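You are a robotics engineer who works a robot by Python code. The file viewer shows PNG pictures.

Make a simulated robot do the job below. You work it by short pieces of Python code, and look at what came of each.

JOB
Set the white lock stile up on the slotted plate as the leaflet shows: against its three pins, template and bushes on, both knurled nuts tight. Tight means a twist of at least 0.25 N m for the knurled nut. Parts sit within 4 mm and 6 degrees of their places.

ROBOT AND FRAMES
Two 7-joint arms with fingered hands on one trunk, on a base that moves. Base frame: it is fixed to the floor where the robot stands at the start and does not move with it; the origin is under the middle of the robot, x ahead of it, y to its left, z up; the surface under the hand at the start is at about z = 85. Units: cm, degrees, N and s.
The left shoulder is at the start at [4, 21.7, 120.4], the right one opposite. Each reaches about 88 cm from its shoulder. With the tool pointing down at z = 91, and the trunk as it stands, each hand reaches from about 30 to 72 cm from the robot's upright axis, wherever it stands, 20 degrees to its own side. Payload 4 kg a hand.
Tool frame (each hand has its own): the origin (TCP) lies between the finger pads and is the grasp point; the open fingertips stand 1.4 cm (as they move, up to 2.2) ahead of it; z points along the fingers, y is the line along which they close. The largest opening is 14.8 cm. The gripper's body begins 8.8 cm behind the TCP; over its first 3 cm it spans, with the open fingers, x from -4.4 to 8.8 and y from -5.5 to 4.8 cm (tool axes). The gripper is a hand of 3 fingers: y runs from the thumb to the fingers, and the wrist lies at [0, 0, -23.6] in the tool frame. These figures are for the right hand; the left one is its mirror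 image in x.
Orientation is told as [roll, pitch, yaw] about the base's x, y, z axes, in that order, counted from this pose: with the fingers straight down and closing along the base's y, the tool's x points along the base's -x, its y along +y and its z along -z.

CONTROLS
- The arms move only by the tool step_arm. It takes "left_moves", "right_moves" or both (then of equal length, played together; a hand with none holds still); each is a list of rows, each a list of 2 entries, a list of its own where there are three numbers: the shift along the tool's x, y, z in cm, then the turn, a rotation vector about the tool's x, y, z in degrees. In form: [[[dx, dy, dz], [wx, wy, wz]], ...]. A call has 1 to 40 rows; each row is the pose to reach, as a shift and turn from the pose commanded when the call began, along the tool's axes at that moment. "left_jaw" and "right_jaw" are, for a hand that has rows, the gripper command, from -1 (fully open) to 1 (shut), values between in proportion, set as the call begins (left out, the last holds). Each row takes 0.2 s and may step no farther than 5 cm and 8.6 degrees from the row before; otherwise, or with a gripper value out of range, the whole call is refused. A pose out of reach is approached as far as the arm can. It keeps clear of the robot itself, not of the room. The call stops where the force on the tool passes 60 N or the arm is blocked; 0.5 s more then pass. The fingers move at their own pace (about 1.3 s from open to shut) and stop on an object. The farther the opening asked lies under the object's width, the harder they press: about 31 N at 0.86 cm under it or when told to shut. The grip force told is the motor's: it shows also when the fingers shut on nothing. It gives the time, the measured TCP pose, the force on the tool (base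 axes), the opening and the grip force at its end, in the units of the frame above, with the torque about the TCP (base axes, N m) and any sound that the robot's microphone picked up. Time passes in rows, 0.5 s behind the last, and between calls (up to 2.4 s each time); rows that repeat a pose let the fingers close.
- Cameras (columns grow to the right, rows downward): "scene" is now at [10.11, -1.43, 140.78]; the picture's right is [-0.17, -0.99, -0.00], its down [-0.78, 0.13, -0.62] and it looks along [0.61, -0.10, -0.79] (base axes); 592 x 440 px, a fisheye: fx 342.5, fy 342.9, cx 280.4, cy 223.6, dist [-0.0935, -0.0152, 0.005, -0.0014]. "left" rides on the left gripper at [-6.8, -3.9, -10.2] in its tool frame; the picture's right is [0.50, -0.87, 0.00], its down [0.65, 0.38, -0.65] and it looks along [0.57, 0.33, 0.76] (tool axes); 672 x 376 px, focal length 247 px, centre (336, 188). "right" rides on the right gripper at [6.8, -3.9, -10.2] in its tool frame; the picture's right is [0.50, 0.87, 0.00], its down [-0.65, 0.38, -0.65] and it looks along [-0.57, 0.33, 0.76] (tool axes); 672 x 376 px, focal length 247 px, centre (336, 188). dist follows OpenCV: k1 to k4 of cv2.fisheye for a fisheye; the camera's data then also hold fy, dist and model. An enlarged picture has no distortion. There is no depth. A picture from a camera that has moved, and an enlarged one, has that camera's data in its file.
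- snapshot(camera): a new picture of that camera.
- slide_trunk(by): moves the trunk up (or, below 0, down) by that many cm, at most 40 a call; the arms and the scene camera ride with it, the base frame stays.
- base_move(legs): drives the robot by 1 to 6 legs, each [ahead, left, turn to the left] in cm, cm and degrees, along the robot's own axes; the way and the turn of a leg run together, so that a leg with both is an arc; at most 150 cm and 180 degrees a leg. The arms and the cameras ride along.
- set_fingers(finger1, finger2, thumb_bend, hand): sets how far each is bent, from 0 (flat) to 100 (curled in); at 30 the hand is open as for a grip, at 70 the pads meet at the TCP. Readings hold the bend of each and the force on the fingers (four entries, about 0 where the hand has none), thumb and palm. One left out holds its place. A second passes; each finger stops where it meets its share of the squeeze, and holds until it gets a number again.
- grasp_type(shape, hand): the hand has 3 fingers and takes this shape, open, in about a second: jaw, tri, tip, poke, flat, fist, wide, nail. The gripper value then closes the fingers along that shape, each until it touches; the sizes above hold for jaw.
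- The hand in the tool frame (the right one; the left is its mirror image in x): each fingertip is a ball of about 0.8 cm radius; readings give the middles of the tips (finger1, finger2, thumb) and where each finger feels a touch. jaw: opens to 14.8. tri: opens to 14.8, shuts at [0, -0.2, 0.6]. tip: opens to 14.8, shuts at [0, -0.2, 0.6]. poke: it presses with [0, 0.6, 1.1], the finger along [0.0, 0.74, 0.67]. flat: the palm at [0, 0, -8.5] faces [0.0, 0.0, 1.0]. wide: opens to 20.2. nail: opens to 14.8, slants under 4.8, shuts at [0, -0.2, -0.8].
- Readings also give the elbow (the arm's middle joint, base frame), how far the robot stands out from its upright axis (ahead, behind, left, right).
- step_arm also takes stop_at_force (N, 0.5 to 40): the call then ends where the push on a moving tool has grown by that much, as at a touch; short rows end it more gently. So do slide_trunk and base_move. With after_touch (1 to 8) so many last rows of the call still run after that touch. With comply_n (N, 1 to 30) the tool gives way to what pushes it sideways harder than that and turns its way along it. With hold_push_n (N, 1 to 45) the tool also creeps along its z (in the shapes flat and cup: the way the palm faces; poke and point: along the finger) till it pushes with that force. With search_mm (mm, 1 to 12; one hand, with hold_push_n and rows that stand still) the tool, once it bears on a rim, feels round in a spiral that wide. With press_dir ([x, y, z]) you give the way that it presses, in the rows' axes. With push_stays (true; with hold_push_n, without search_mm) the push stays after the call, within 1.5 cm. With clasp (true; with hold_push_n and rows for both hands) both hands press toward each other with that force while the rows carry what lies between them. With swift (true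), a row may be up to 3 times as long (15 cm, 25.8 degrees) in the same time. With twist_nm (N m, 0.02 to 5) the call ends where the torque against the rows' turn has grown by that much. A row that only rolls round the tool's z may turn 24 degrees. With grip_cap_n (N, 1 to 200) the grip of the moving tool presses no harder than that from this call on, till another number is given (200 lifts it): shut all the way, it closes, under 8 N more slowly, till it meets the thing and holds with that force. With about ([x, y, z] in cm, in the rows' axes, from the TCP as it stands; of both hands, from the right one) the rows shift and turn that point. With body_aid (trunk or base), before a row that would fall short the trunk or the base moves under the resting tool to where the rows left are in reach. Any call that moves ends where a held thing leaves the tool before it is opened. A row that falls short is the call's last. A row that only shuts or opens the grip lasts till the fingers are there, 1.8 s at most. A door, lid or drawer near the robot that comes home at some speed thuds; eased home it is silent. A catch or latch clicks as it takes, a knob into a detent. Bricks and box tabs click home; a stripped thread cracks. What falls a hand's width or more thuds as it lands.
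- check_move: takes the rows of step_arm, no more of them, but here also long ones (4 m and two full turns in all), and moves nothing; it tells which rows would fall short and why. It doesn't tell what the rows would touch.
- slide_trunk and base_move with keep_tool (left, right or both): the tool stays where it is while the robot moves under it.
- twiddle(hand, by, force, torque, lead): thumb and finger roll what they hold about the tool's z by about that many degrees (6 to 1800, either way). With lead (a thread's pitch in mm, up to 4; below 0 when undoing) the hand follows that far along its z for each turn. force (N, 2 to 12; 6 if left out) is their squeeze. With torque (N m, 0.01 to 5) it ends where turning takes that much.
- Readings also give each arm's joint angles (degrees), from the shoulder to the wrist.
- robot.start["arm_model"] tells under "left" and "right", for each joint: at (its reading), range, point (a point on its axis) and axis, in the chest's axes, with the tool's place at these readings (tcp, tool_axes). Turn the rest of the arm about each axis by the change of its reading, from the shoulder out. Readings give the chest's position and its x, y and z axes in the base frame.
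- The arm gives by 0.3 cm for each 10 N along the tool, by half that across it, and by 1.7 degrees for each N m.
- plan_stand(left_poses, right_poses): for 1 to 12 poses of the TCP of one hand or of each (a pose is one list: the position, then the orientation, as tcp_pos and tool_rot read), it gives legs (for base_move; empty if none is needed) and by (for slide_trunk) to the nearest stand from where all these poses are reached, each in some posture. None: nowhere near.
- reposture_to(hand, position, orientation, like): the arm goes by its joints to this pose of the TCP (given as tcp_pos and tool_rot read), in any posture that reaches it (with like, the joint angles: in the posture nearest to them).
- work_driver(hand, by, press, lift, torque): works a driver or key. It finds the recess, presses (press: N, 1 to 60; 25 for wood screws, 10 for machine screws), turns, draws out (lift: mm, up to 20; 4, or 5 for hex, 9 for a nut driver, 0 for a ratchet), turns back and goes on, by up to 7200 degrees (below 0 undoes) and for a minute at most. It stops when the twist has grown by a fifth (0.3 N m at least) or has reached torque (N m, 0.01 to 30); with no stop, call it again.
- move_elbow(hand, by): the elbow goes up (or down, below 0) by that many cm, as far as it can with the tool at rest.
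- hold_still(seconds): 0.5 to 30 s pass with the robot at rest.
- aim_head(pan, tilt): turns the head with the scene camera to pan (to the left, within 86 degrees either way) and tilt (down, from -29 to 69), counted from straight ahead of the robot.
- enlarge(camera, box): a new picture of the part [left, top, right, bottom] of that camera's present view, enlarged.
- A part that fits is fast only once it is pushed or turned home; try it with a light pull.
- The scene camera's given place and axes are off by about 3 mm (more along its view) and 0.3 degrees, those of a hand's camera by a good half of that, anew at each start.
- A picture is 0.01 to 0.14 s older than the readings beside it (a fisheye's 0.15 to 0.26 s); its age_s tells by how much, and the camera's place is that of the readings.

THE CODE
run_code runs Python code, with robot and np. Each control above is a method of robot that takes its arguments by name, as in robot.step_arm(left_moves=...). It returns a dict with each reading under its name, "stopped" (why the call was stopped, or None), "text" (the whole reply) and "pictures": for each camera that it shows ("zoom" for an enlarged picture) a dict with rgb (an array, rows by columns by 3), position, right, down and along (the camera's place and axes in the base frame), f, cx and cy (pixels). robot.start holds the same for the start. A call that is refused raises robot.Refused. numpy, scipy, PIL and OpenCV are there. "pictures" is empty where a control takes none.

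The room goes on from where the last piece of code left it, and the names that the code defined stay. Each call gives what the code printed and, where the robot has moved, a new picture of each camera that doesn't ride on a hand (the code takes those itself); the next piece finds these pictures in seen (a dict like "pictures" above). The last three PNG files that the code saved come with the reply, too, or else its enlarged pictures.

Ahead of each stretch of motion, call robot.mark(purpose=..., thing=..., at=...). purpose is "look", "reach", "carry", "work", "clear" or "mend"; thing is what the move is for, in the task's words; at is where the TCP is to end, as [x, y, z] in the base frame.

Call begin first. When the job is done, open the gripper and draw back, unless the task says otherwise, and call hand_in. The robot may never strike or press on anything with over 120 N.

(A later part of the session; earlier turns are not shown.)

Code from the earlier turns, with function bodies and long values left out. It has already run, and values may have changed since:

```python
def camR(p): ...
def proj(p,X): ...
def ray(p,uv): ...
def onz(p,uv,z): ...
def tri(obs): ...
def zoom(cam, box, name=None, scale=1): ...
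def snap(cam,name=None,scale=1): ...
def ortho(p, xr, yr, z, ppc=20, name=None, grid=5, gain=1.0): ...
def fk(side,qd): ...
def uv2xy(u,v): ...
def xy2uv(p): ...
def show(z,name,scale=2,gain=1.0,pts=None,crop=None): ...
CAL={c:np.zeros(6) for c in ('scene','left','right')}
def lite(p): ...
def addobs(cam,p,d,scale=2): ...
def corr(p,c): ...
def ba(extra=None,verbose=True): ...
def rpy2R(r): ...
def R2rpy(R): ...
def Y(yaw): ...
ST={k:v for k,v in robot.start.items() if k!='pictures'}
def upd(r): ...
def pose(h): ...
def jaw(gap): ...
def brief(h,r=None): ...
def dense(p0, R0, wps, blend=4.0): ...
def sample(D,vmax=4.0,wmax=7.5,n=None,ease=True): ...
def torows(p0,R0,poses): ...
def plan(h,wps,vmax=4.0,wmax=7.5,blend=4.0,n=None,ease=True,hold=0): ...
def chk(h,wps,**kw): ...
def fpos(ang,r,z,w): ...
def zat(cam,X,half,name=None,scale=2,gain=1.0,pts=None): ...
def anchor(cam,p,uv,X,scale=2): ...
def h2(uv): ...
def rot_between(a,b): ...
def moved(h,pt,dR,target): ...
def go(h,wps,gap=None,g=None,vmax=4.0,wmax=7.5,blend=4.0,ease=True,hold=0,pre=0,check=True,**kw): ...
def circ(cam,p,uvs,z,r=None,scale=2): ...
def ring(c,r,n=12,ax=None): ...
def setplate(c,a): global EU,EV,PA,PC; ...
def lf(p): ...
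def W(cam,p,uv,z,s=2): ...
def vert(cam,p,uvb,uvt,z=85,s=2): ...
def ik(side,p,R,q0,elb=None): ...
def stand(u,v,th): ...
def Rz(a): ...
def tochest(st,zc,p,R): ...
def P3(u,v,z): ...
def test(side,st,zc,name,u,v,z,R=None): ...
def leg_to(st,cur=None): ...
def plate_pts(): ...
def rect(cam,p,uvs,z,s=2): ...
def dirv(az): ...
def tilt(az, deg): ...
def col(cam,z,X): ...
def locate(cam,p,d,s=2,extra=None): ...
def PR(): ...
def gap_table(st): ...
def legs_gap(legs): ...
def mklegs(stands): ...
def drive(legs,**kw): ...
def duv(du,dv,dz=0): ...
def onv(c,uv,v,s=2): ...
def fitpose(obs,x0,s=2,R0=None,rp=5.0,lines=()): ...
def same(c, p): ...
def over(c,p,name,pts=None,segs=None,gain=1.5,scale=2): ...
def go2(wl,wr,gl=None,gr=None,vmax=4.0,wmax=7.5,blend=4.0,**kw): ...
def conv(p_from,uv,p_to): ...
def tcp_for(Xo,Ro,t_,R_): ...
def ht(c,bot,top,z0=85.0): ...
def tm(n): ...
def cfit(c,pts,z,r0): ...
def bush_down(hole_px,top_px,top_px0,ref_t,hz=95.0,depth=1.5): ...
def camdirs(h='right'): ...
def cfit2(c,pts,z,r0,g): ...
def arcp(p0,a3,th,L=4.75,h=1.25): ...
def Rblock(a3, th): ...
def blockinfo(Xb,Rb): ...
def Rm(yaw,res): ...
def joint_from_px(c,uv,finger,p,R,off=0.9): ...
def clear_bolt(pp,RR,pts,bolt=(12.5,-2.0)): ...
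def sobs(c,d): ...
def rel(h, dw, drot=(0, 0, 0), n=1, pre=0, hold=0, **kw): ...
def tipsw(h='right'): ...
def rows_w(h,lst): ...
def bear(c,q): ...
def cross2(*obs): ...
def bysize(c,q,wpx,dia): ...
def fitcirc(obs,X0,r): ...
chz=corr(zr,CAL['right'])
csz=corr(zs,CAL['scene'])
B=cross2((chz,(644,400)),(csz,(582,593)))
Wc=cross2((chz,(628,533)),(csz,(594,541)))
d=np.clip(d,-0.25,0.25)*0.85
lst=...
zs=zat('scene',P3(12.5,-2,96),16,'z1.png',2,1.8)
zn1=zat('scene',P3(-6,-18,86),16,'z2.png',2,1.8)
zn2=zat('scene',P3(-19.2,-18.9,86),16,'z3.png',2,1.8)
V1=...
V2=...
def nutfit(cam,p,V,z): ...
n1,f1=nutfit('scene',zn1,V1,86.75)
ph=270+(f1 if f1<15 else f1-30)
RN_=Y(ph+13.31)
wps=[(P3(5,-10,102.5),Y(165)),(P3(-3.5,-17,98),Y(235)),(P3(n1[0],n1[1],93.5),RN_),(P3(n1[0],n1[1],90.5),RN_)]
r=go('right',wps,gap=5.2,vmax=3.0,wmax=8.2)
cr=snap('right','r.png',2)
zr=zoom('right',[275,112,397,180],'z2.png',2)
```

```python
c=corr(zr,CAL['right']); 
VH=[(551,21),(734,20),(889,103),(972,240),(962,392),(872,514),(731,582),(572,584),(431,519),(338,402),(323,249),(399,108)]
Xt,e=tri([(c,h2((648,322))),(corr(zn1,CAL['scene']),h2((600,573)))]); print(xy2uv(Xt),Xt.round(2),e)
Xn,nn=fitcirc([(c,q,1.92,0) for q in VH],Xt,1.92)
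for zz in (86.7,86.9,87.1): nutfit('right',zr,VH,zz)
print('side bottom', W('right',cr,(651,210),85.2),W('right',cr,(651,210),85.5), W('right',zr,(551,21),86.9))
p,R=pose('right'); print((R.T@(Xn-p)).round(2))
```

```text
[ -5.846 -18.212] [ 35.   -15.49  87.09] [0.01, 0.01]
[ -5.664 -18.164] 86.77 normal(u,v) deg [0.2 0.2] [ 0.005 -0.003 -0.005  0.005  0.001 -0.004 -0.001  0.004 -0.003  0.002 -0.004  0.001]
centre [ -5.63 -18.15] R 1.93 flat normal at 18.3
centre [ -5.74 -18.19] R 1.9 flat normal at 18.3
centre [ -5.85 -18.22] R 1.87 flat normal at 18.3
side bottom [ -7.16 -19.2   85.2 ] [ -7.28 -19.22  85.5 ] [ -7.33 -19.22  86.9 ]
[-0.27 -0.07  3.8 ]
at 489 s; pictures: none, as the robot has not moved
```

```python
tg=P3(-5.72,-18.18,86.9)
r=go('right',[(tg+np.array([0,0,1.8]),RN_),(tg,RN_)],vmax=1.0,blend=1.0,stop_at_force=2.5)
zr=zoom('right',[275,130,397,198],'z2.png',2)
if r['stopped'] is None:
    r=rel('right',(0,0,0),hold=3,g=1,grip_cap_n=12); print(tipsw())
zr2=zoom('right',[275,130,397,198],'z3.png',2)
zs=zat('scene',P3(-5.8,-18,87),16,'z1.png',2,1.8)
```

```text
right t 490.7 pos [35.18, -15.58, 86.84] rot [0.2, 0.1, -89.0] F [-0.2, -0.3, 0.5] T [-0.01, 0.0, -0.01] gap 5.28 grip 0.1 stopped None
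   tips [[2.97, 1.65, 0.59], [-2.91, 1.73, 0.63], [-0.09, -3.38, 0.52]] ff [0.0, 0.0, 0.0, 0.1, 0.0, 0.0] q [79.8, 42.1, -94.9, 106.2, -130.7, 97.3, -65.0]
   > right joints allow a turn about the tool's z of: [260.0, -120.0]
   > stops so far: 1
right t 492.5 pos [35.16, -15.58, 86.84] rot [0.2, 0.2, -89.0] F [0.4, -0.1, 0.0] T [-0.02, 0.02, -0.02] gap 3.26 grip 8.3 stopped None
   tips [[2.08, 1.16, 0.57], [-1.96, 1.12, 0.57], [-0.01, -2.48, 0.57]] ff [7.8, 6.9, 0.0, 0.1, 7.9, 0.0] q [79.8, 42.1, -94.9, 106.3, -130.7, 97.2, -65.0]
   > right_mean force: [-0.09, 0.16, 0.12]
   > right_touch: [[1.52, 0.92, 0.58], [-1.6, 0.89, 0.54], [0.04, -1.95, 0.58]]
   > right joints allow a turn about the tool's z of: [260.0, -120.0]
   > stops so far: 1
   uv [ -5.723 -18.079]
[[ -7.51 -16.5   86.28]
 [ -3.57 -17.4   86.27]
 [ -6.24 -20.5   86.26]]
at 493 s; pictures: scene, z2.png, z3.png, z1.png
```

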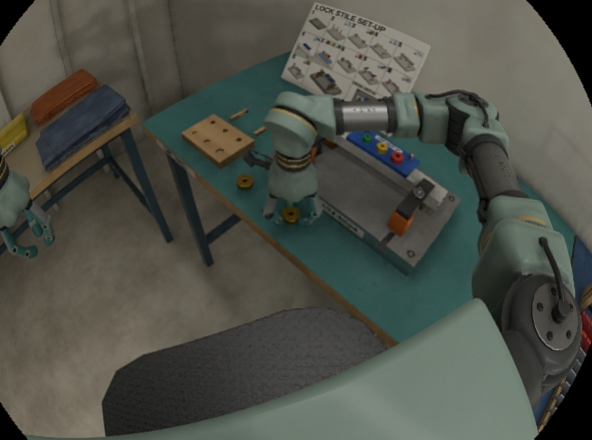

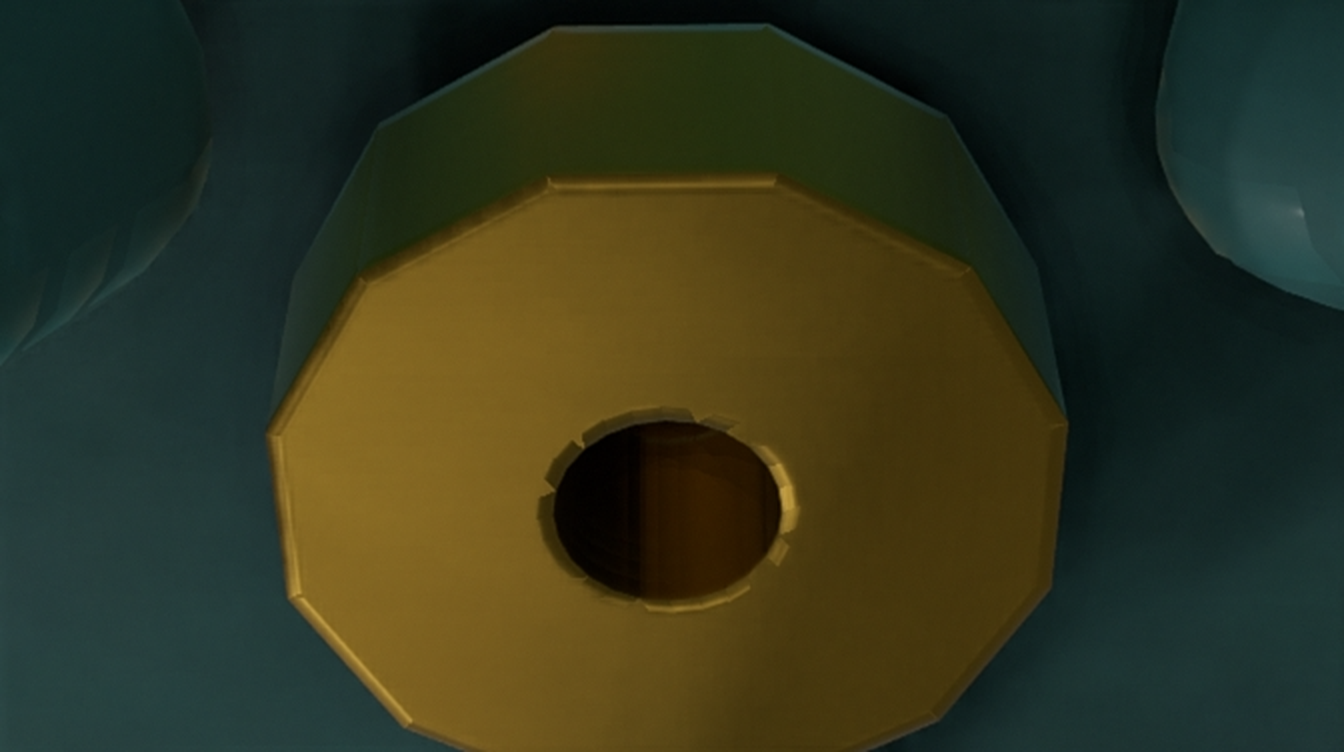

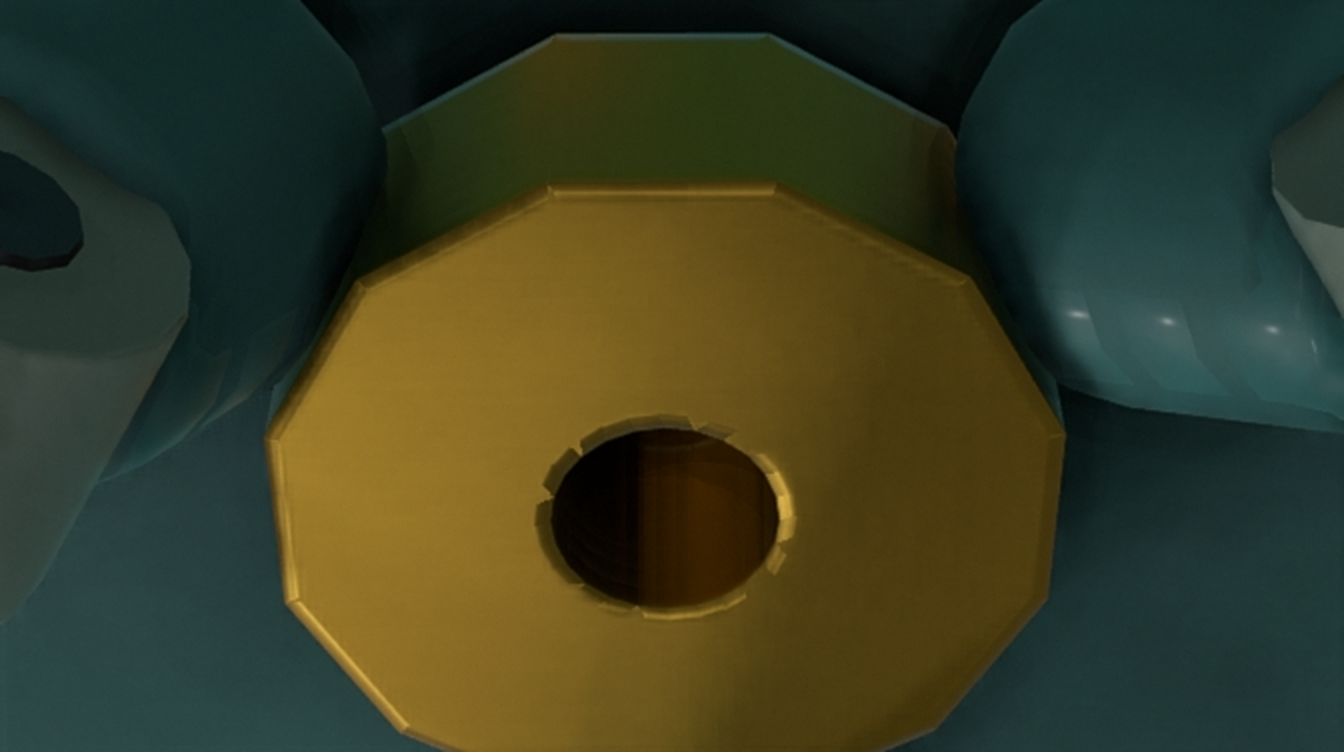

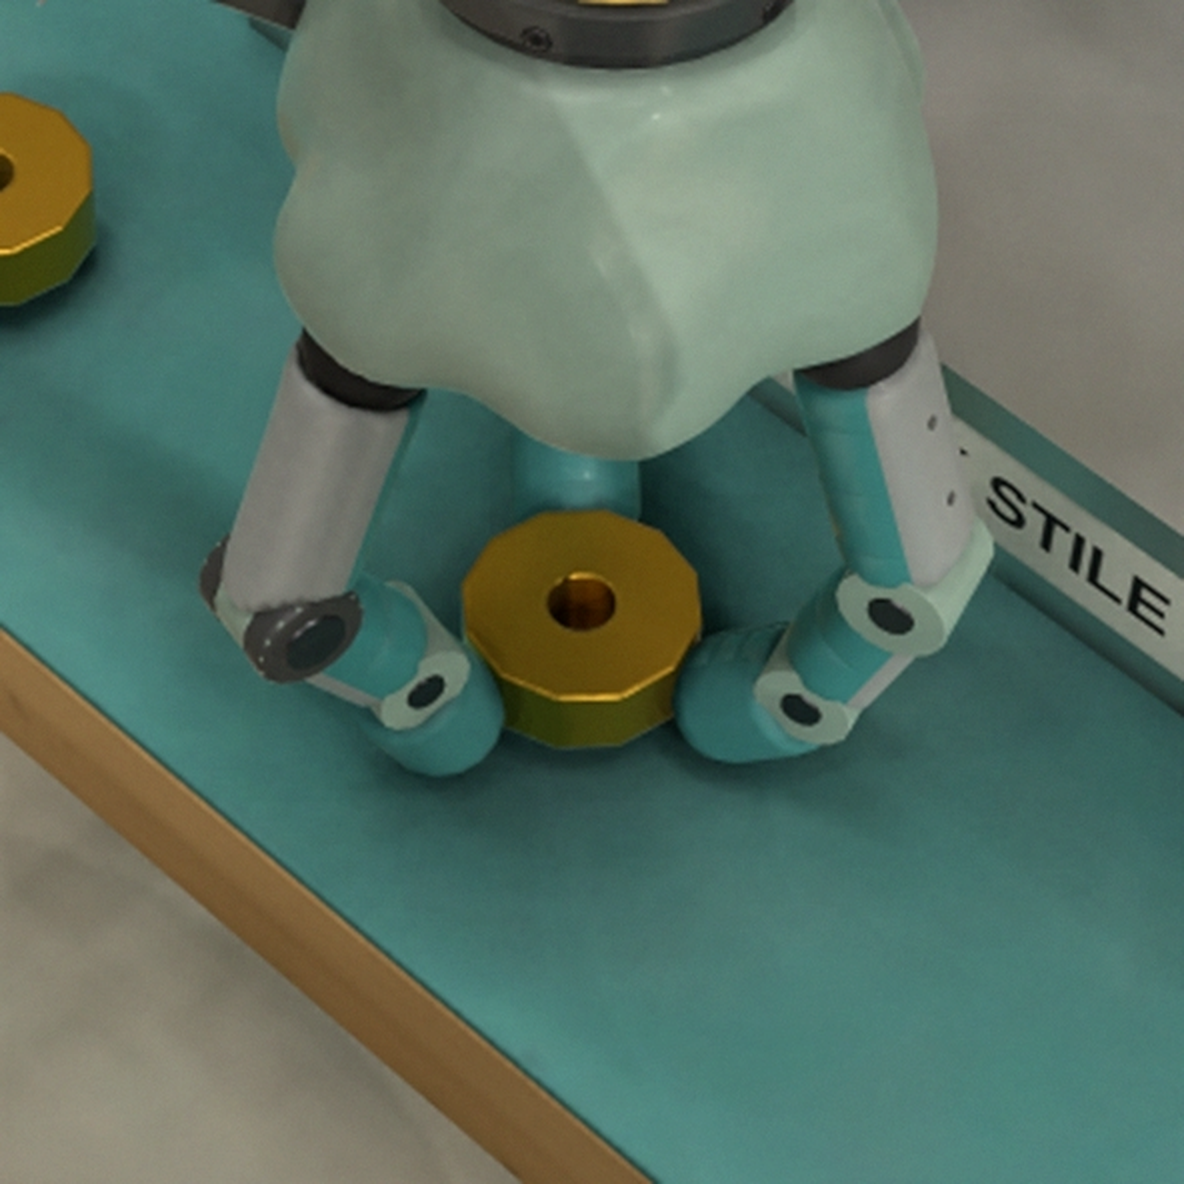

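```python
robot.mark(purpose='carry',thing='knurled nut',at=[round(float(x),1) for x in P3(12.5,-2,98.7)])
p,R=pose('right'); RB_=Y(243)
wps=[(p+np.array([0,0,5.0]),R),(P3(1,-15,99),Y(262)),(P3(11.5,-3.5,102.3),RB_),(P3(12.45,-2.05,100.0),RB_)]
r=go('right',wps,g=1,grip_cap_n=14,vmax=2.8,wmax=7.0,blend=3.0)
zr=zoom('right',[266,112,406,190],'z2.png',2)
zs=zat('scene',P3(12.5,-2,98),16,'z1.png',2,1.8)
```

```text
right t 496.4 pos [54.9, -29.52, 100.03] rot [0.0, -0.4, -116.8] F [0.6, -0.3, -2.0] T [-0.01, -0.01, 0.02] gap 3.32 grip 14.3 stopped None
   tips [[2.08, 1.16, 0.57], [-1.96, 1.12, 0.57], [0.01, -2.4, 0.62]] ff [13.1, 11.3, 0.0, 0.0, 12.1, 0.1] q [97.4, 80.4, -92.7, 118.7, -124.4, 114.5, -72.4]
   > right_touch: [[1.56, 0.86, 0.59], [-1.46, 0.89, 0.45], [0.01, -1.86, 0.49]]
   > right joints allow a turn about the tool's z of: [250.0, -100.0]
   > stops so far: 1
at 496 s; pictures: scene, z2.png, z1.png
```

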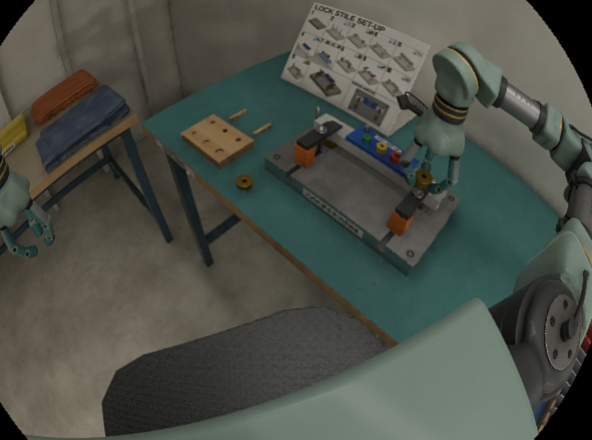

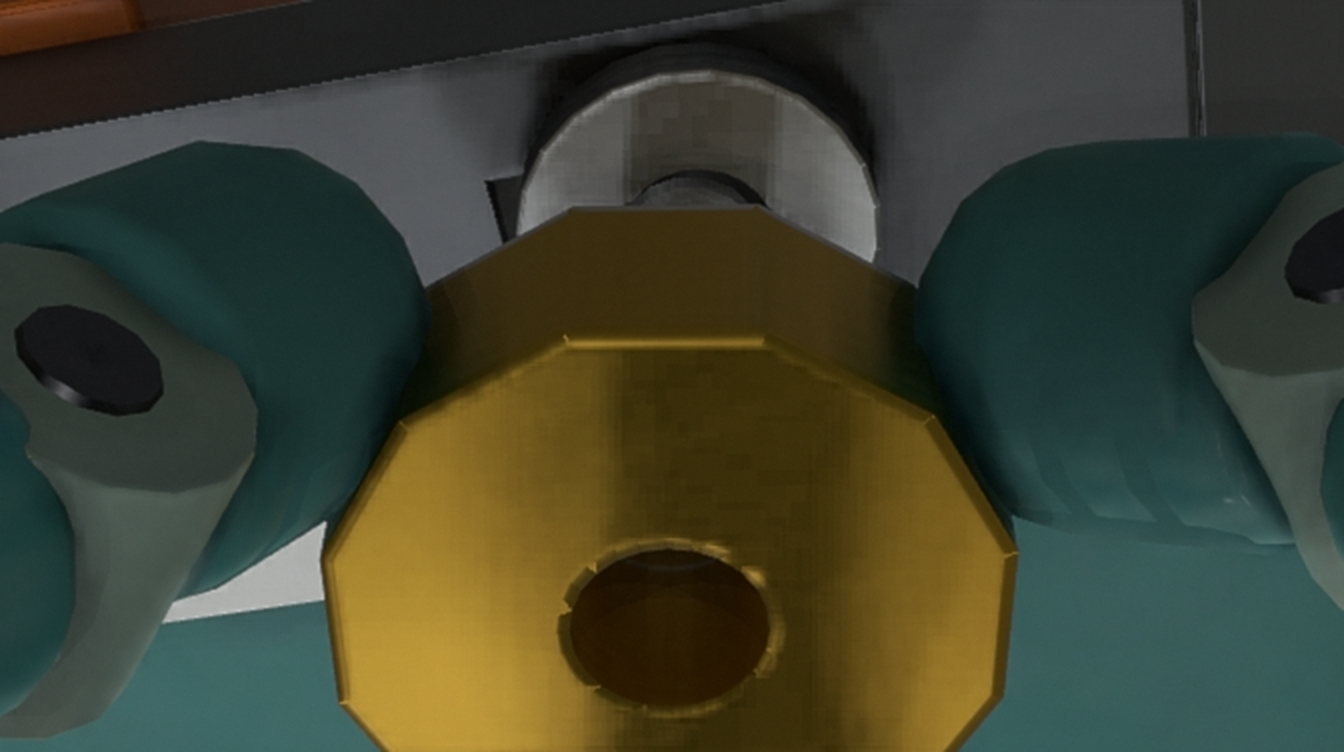

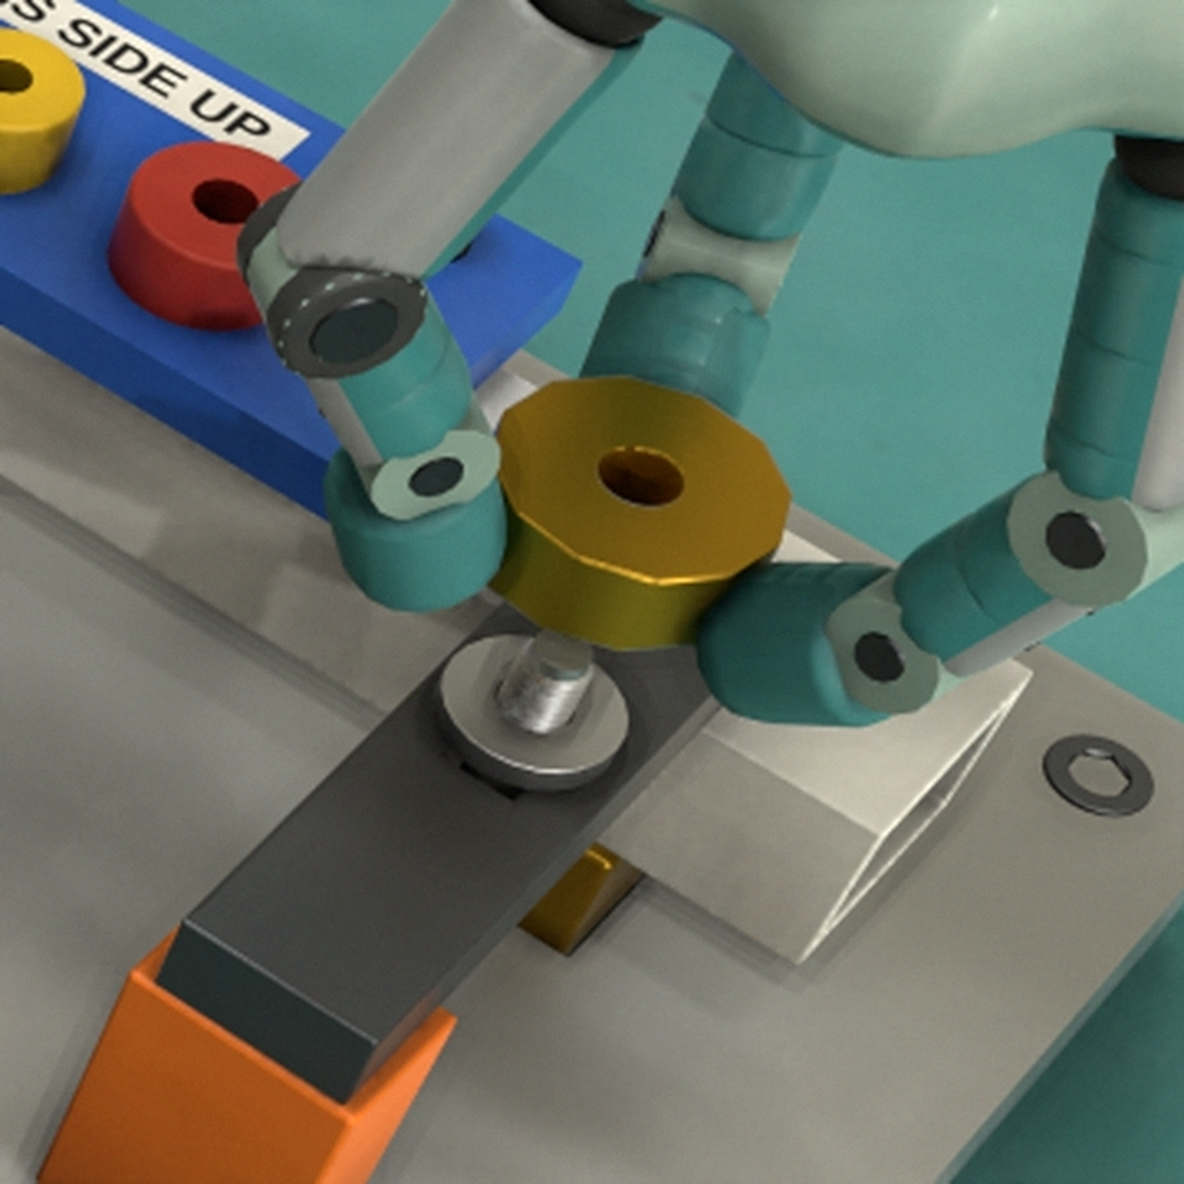

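```python
chz=corr(zr,CAL['right']); csz=corr(zs,CAL['scene'])
B=cross2((chz,(695,237)),(csz,(560,655))); Nc=cross2((chz,(669,630)),(csz,(641,476)))
print('bolt',xy2uv(B),'nut',xy2uv(Nc),'tcp',xy2uv(ST['right_tcp_pos']))
Xt,e=tri([(chz,h2((669,630))),(csz,h2((641,476)))]); print(Xt,e)
VH=[(565,335),(765,335),(935,413),(1019,552),(1003,698),(339,704),(321,560),(399,422)]
Xn,nn=fitcirc([(chz,q,1.91,0) for q in VH]+[(chz,q,1.91,-1.4) for q in [(572,208),(760,207)]],Xt,1.91)
VS=[(632,376),(700,396),(757,438),(792,494),(779,546),(729,577),(655,583),(577,559),(521,514),(503,410),(555,380)]
Xn2,nn2=fitcirc([(csz,q,1.91,0) for q in VS],Xt,1.91)
o,d=ray(csz,h2((560,655))); s=((B-o[:2])@d[:2])/(d[:2]@d[:2]); print('bolt top z',(o+s*d)[2])
o,d=ray(csz,h2((641,476))); s=((Nc-o[:2])@d[:2])/(d[:2]@d[:2]); print('nut top z',(o+s*d)[2])
```

```text
bolt [12.401 -1.923] nut [12.268 -2.049] tcp [12.387 -2.078]
[ 54.926 -29.351 100.234] [0.039, 0.039]
[12.306 -2.047] 100.12 normal(u,v) deg [-2.3  1.1] [-0.001 -0.018  0.018  0.012 -0.008 -0.007  0.008  0.013 -0.004 -0.009]
[12.157 -1.519] 99.83 normal(u,v) deg [0.5 0.5] [-0.003  0.014 -0.021  0.02  -0.003 -0.017  0.011  0.017 -0.025  0.019 -0.013]
bolt top z 96.87577498463875
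nut top z 100.30150706950154
at 496 s; pictures: none, as the robot has not moved
```

```python
d=(0.115,0.14)
lst=[((d[0]*0.7,d[1]*0.7,-0.35),(0.3,0.3,0))]+[((d[0],d[1],-z_),(0.5,0.5,0)) for z_ in (0.75,1.05,1.25,1.4,1.55,1.7,1.85,2.0)]
r=upd(robot.step_arm(right_moves=rows_w('right',lst),stop_at_force=2.0)); brief('right',r); print(xy2uv(ST['right_tcp_pos']))
zr=zoom('right',[266,120,406,198],'z2.png',2)
zs=zat('scene',P3(12.5,-2,98),16,'z1.png',2,1.8)
```

```text
right t 498.6 pos [54.98, -29.67, 98.1] rot [0.0, 0.1, -116.9] F [0.3, 0.0, -0.7] T [-0.03, 0.0, -0.02] gap 3.28 grip 13.7 stopped None
   tips [[2.08, 1.16, 0.57], [-1.96, 1.12, 0.57], [-0.04, -2.42, 0.46]] ff [13.0, 12.3, 0.0, 0.0, 12.0, 0.0] q [94.5, 81.0, -93.3, 119.4, -124.7, 110.2, -70.2]
   > right_touch: [[1.49, 1.1, 0.68], [-1.42, 0.91, 0.58], [0.02, -1.89, 0.55]]
   > right joints allow a turn about the tool's z of: [240.0, -100.0]
   > stops so far: 1
[12.551 -2.035]
at 499 s; pictures: scene, z2.png, z1.png
```

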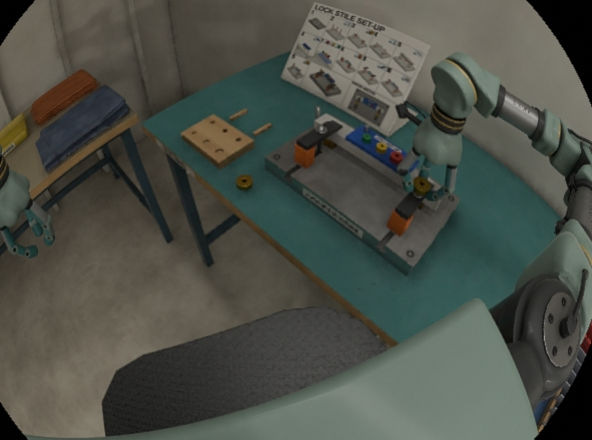

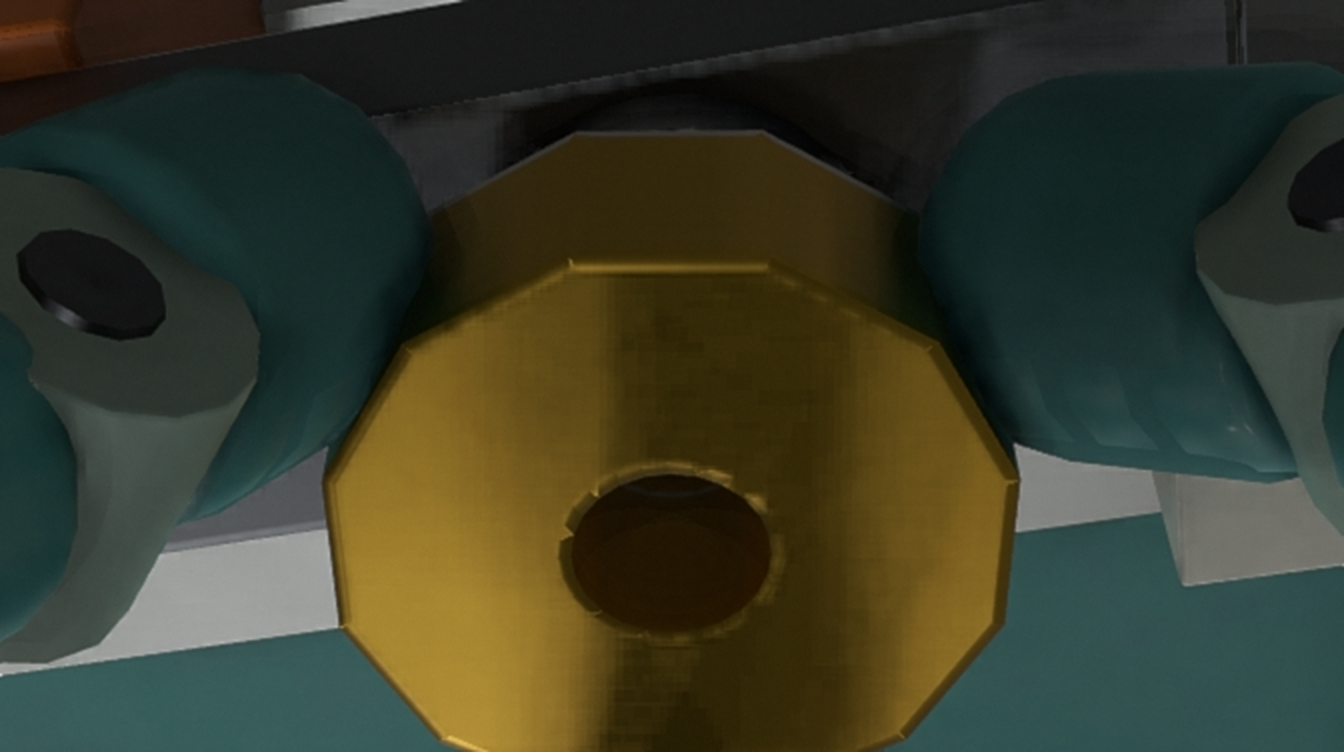

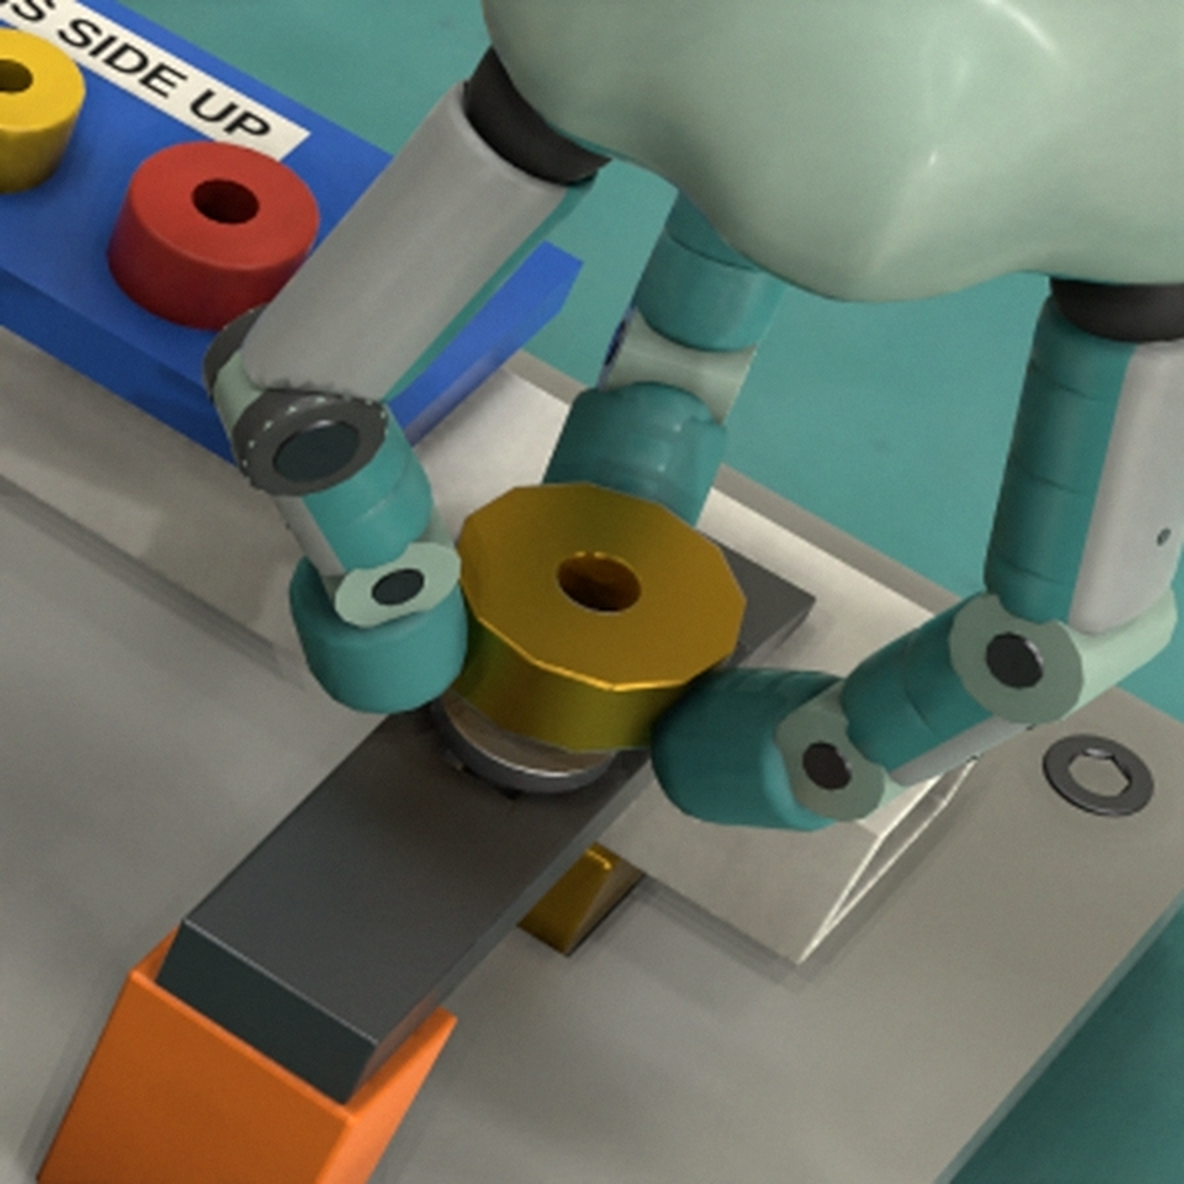

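```python
robot.mark(purpose='work',thing='knurled nut',at=[round(float(x),1) for x in P3(12.5,-2,97.6)])
r=upd(robot.step_arm(right_moves=[[[0,0,0],[0,0,0]]]*4,hold_push_n=3)); brief('right',r)
zs0=zat('scene',P3(12.5,-2,98),16,'z0.png',2,1.8)
def rollrows(total,step=15,dz=0.0,xy=(0,0)):
    n=int(np.ceil(abs(total)/step)); return [[[xy[0]*(i+1)/n,xy[1]*(i+1)/n,dz*(i+1)/n],[0,0,total*(i+1)/n]] for i in range(n)]
print(robot.check_move(right_moves=rollrows(232,20))['text'])
```

```text
right t 499.7 pos [54.96, -29.63, 98.07] rot [0.0, 0.1, -116.9] F [0.4, -1.2, 3.0] T [-0.03, 0.0, -0.01] gap 3.28 grip 14.0 stopped None
   tips [[2.08, 1.16, 0.57], [-1.96, 1.12, 0.57], [-0.04, -2.42, 0.46]] ff [13.1, 12.6, 0.0, 0.0, 12.1, 0.1] q [94.4, 80.9, -93.3, 119.2, -124.7, 110.1, -70.2]
   > right_mean force: [0.01, -0.57, 1.23]
   > right_touch: [[1.41, 1.05, 0.57], [-1.66, 0.94, 0.48], [0.04, -1.86, 0.45]]
   > right joints allow a turn about the tool's z of: [240.0, -100.0]
   > stops so far: 1
every row is in reach
right fingertips at the last pose, as now bent (base frame): [[52.8, -28.8, 97.3], [56.8, -28.0, 97.4], [55.5, -31.9, 97.4]]
at 500 s; pictures: scene, z0.png
```

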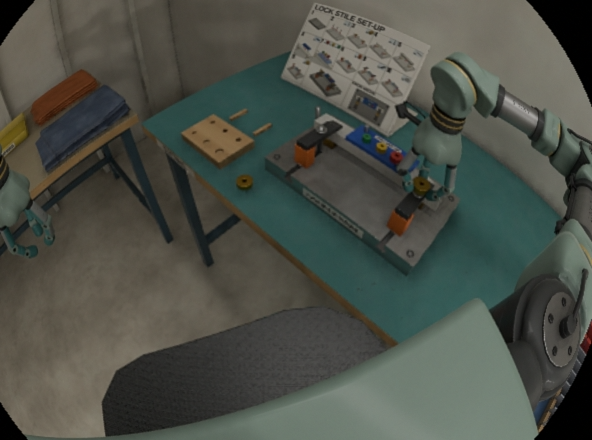

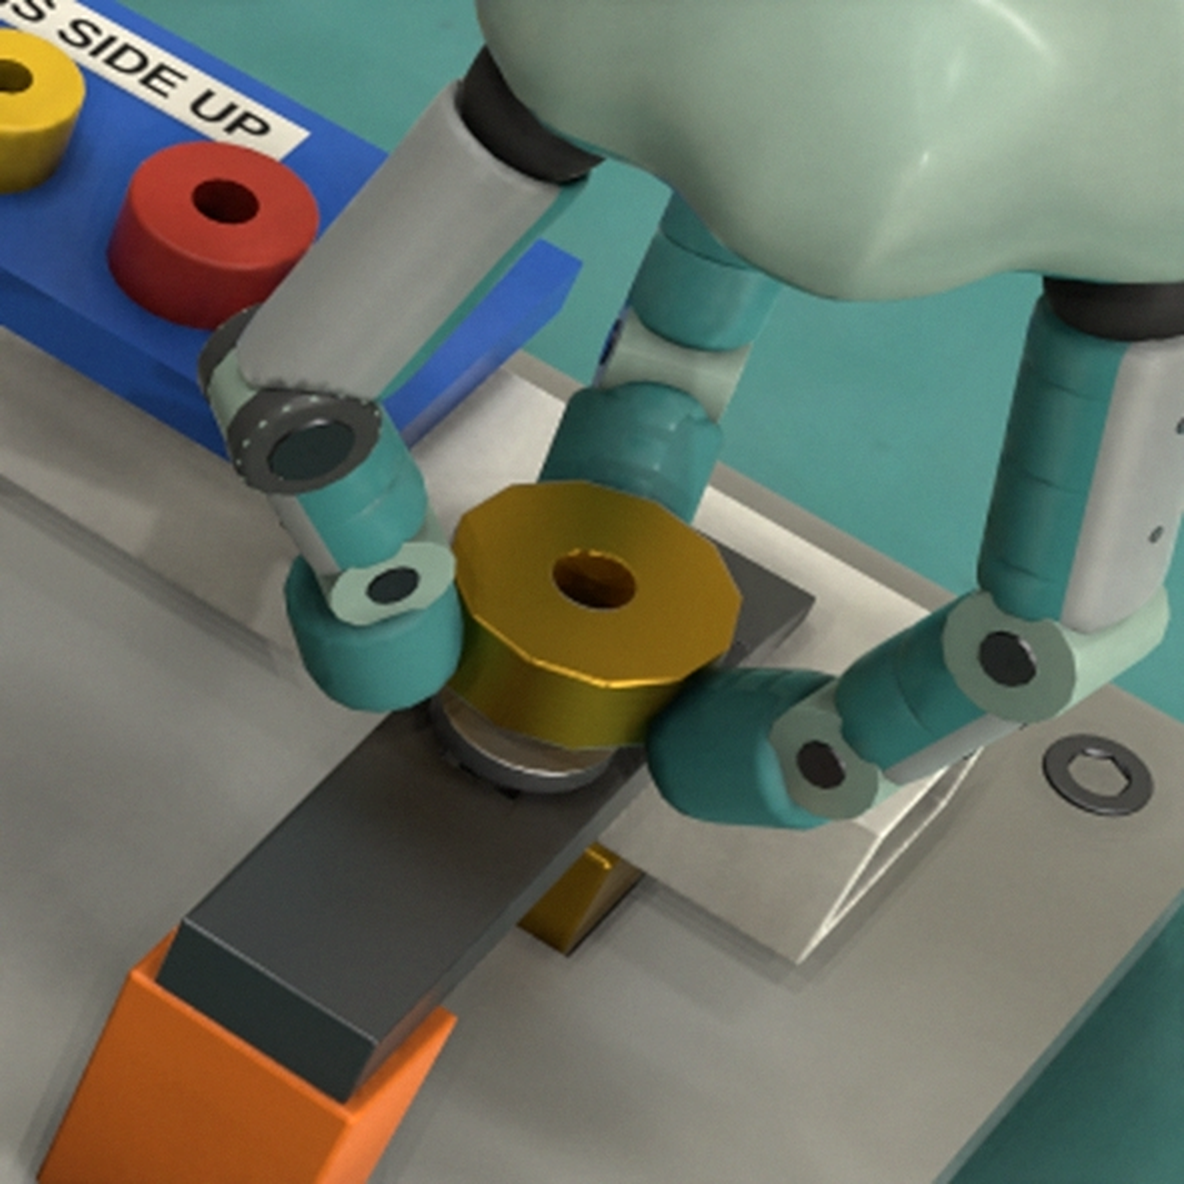

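```python
r=upd(robot.step_arm(right_moves=rollrows(230,14),hold_push_n=3,twist_nm=0.15)); brief('right',r); print(xy2uv(ST['right_tcp_pos']))
zr=zoom('right',[266,120,406,198],'z2.png',2)
zs=zat('scene',P3(12.5,-2,98),16,'z1.png',2,1.8)
```

```text
right t 503.7 pos [55.0, -29.5, 97.89] rot [0.2, -0.2, 13.2] F [-0.7, -0.1, 1.7] T [-0.01, 0.02, 0.04] gap 3.38 grip 14.2 stopped None
   tips [[2.08, 1.16, 0.57], [-1.96, 1.12, 0.57], [0.11, -2.37, 0.54]] ff [14.2, 13.1, 0.1, 0.0, 13.3, 0.0] q [71.9, 80.3, -68.0, 119.4, -130.0, 116.6, 156.5]
   > right_touch: [[1.6, 1.02, 0.6], [-1.42, 0.99, 0.48], [-0.05, -1.74, 0.48]]
   > right joints allow a turn about the tool's z of: [20.0, -330.0]
   > stops so far: 1
[12.39  -1.976]
at 504 s; pictures: scene, z2.png, z1.png
```

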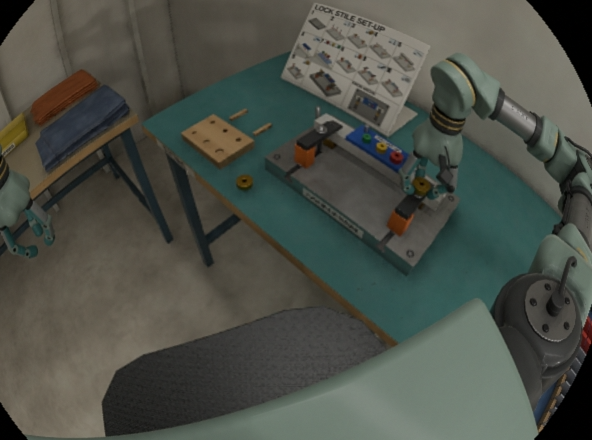

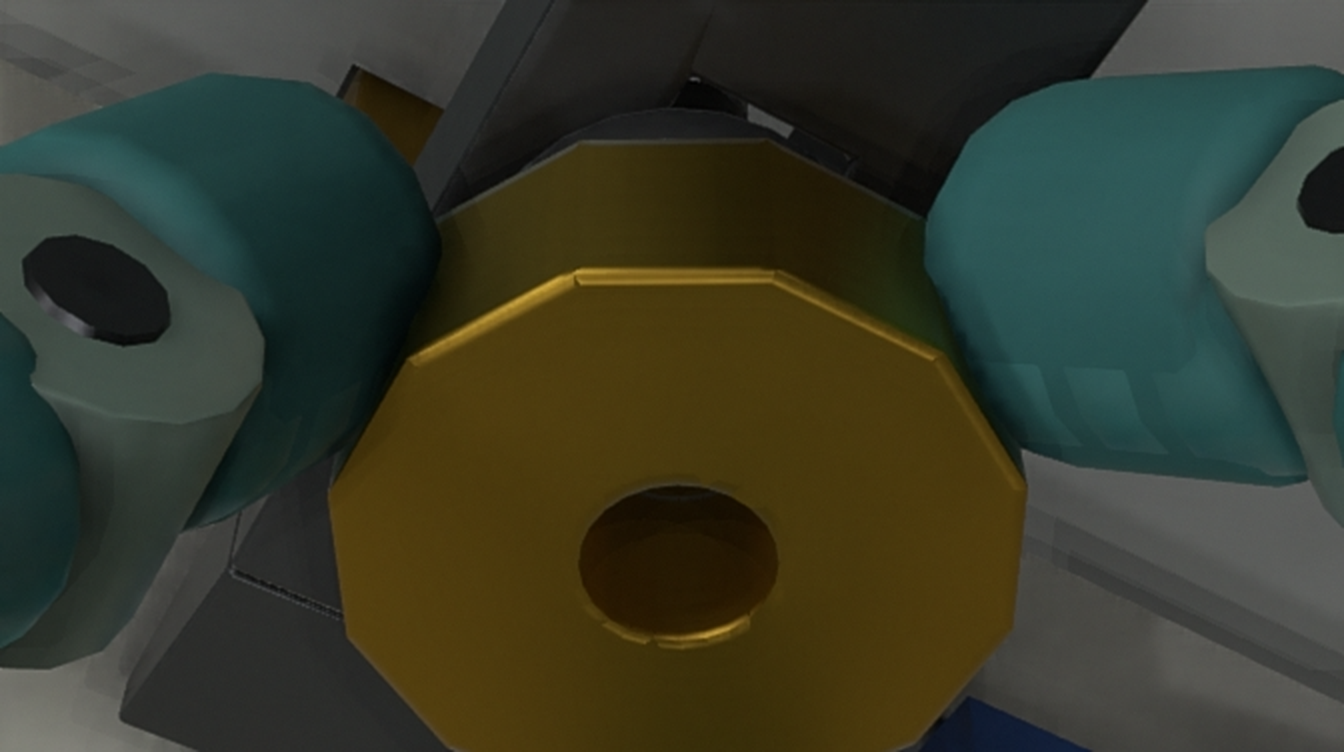

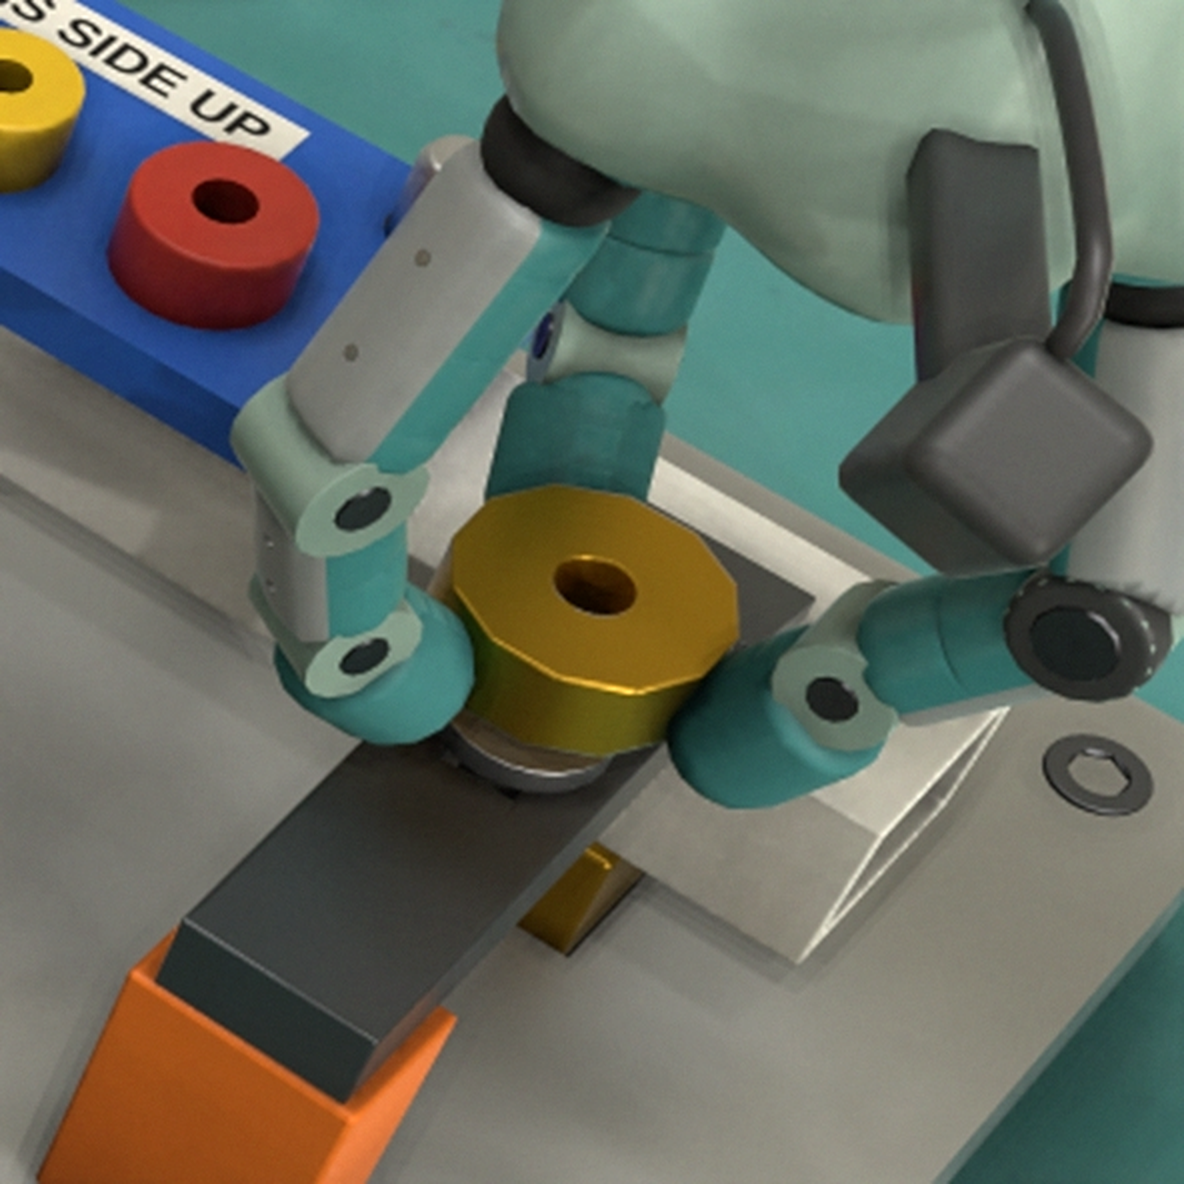

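```python
r=upd(robot.twiddle(hand='right',by=360,force=8,lead=1.5)); brief('right',r); print(xy2uv(ST['right_tcp_pos']))
zr=zoom('right',[266,120,406,198],'z2.png',2)
zs=zat('scene',P3(12.5,-2,98),16,'z1.png',2,1.8)
```

```text
right t 530.3 pos [54.92, -29.5, 97.77] rot [-0.2, -0.3, 13.5] F [0.3, -0.3, -0.7] T [0.01, 0.0, -0.01] gap 4.38 grip 0.0 stopped None
   tips [[2.67, 1.53, 0.55], [-2.54, 1.44, 0.6], [0.01, -3.02, 0.65]] ff [0.0, 0.1, 0.0, 0.0, 0.1, 0.0] q [50.5, 77.0, -42.7, 119.5, -138.5, 126.9, 150.4]
   > right_mean force: [0.09, -0.43, 0.38]
   > stops so far: 1
   > fingers rolled: 360.0
   > strokes: 3
[12.372 -2.054]
at 530 s; pictures: scene, z2.png, z1.png
```

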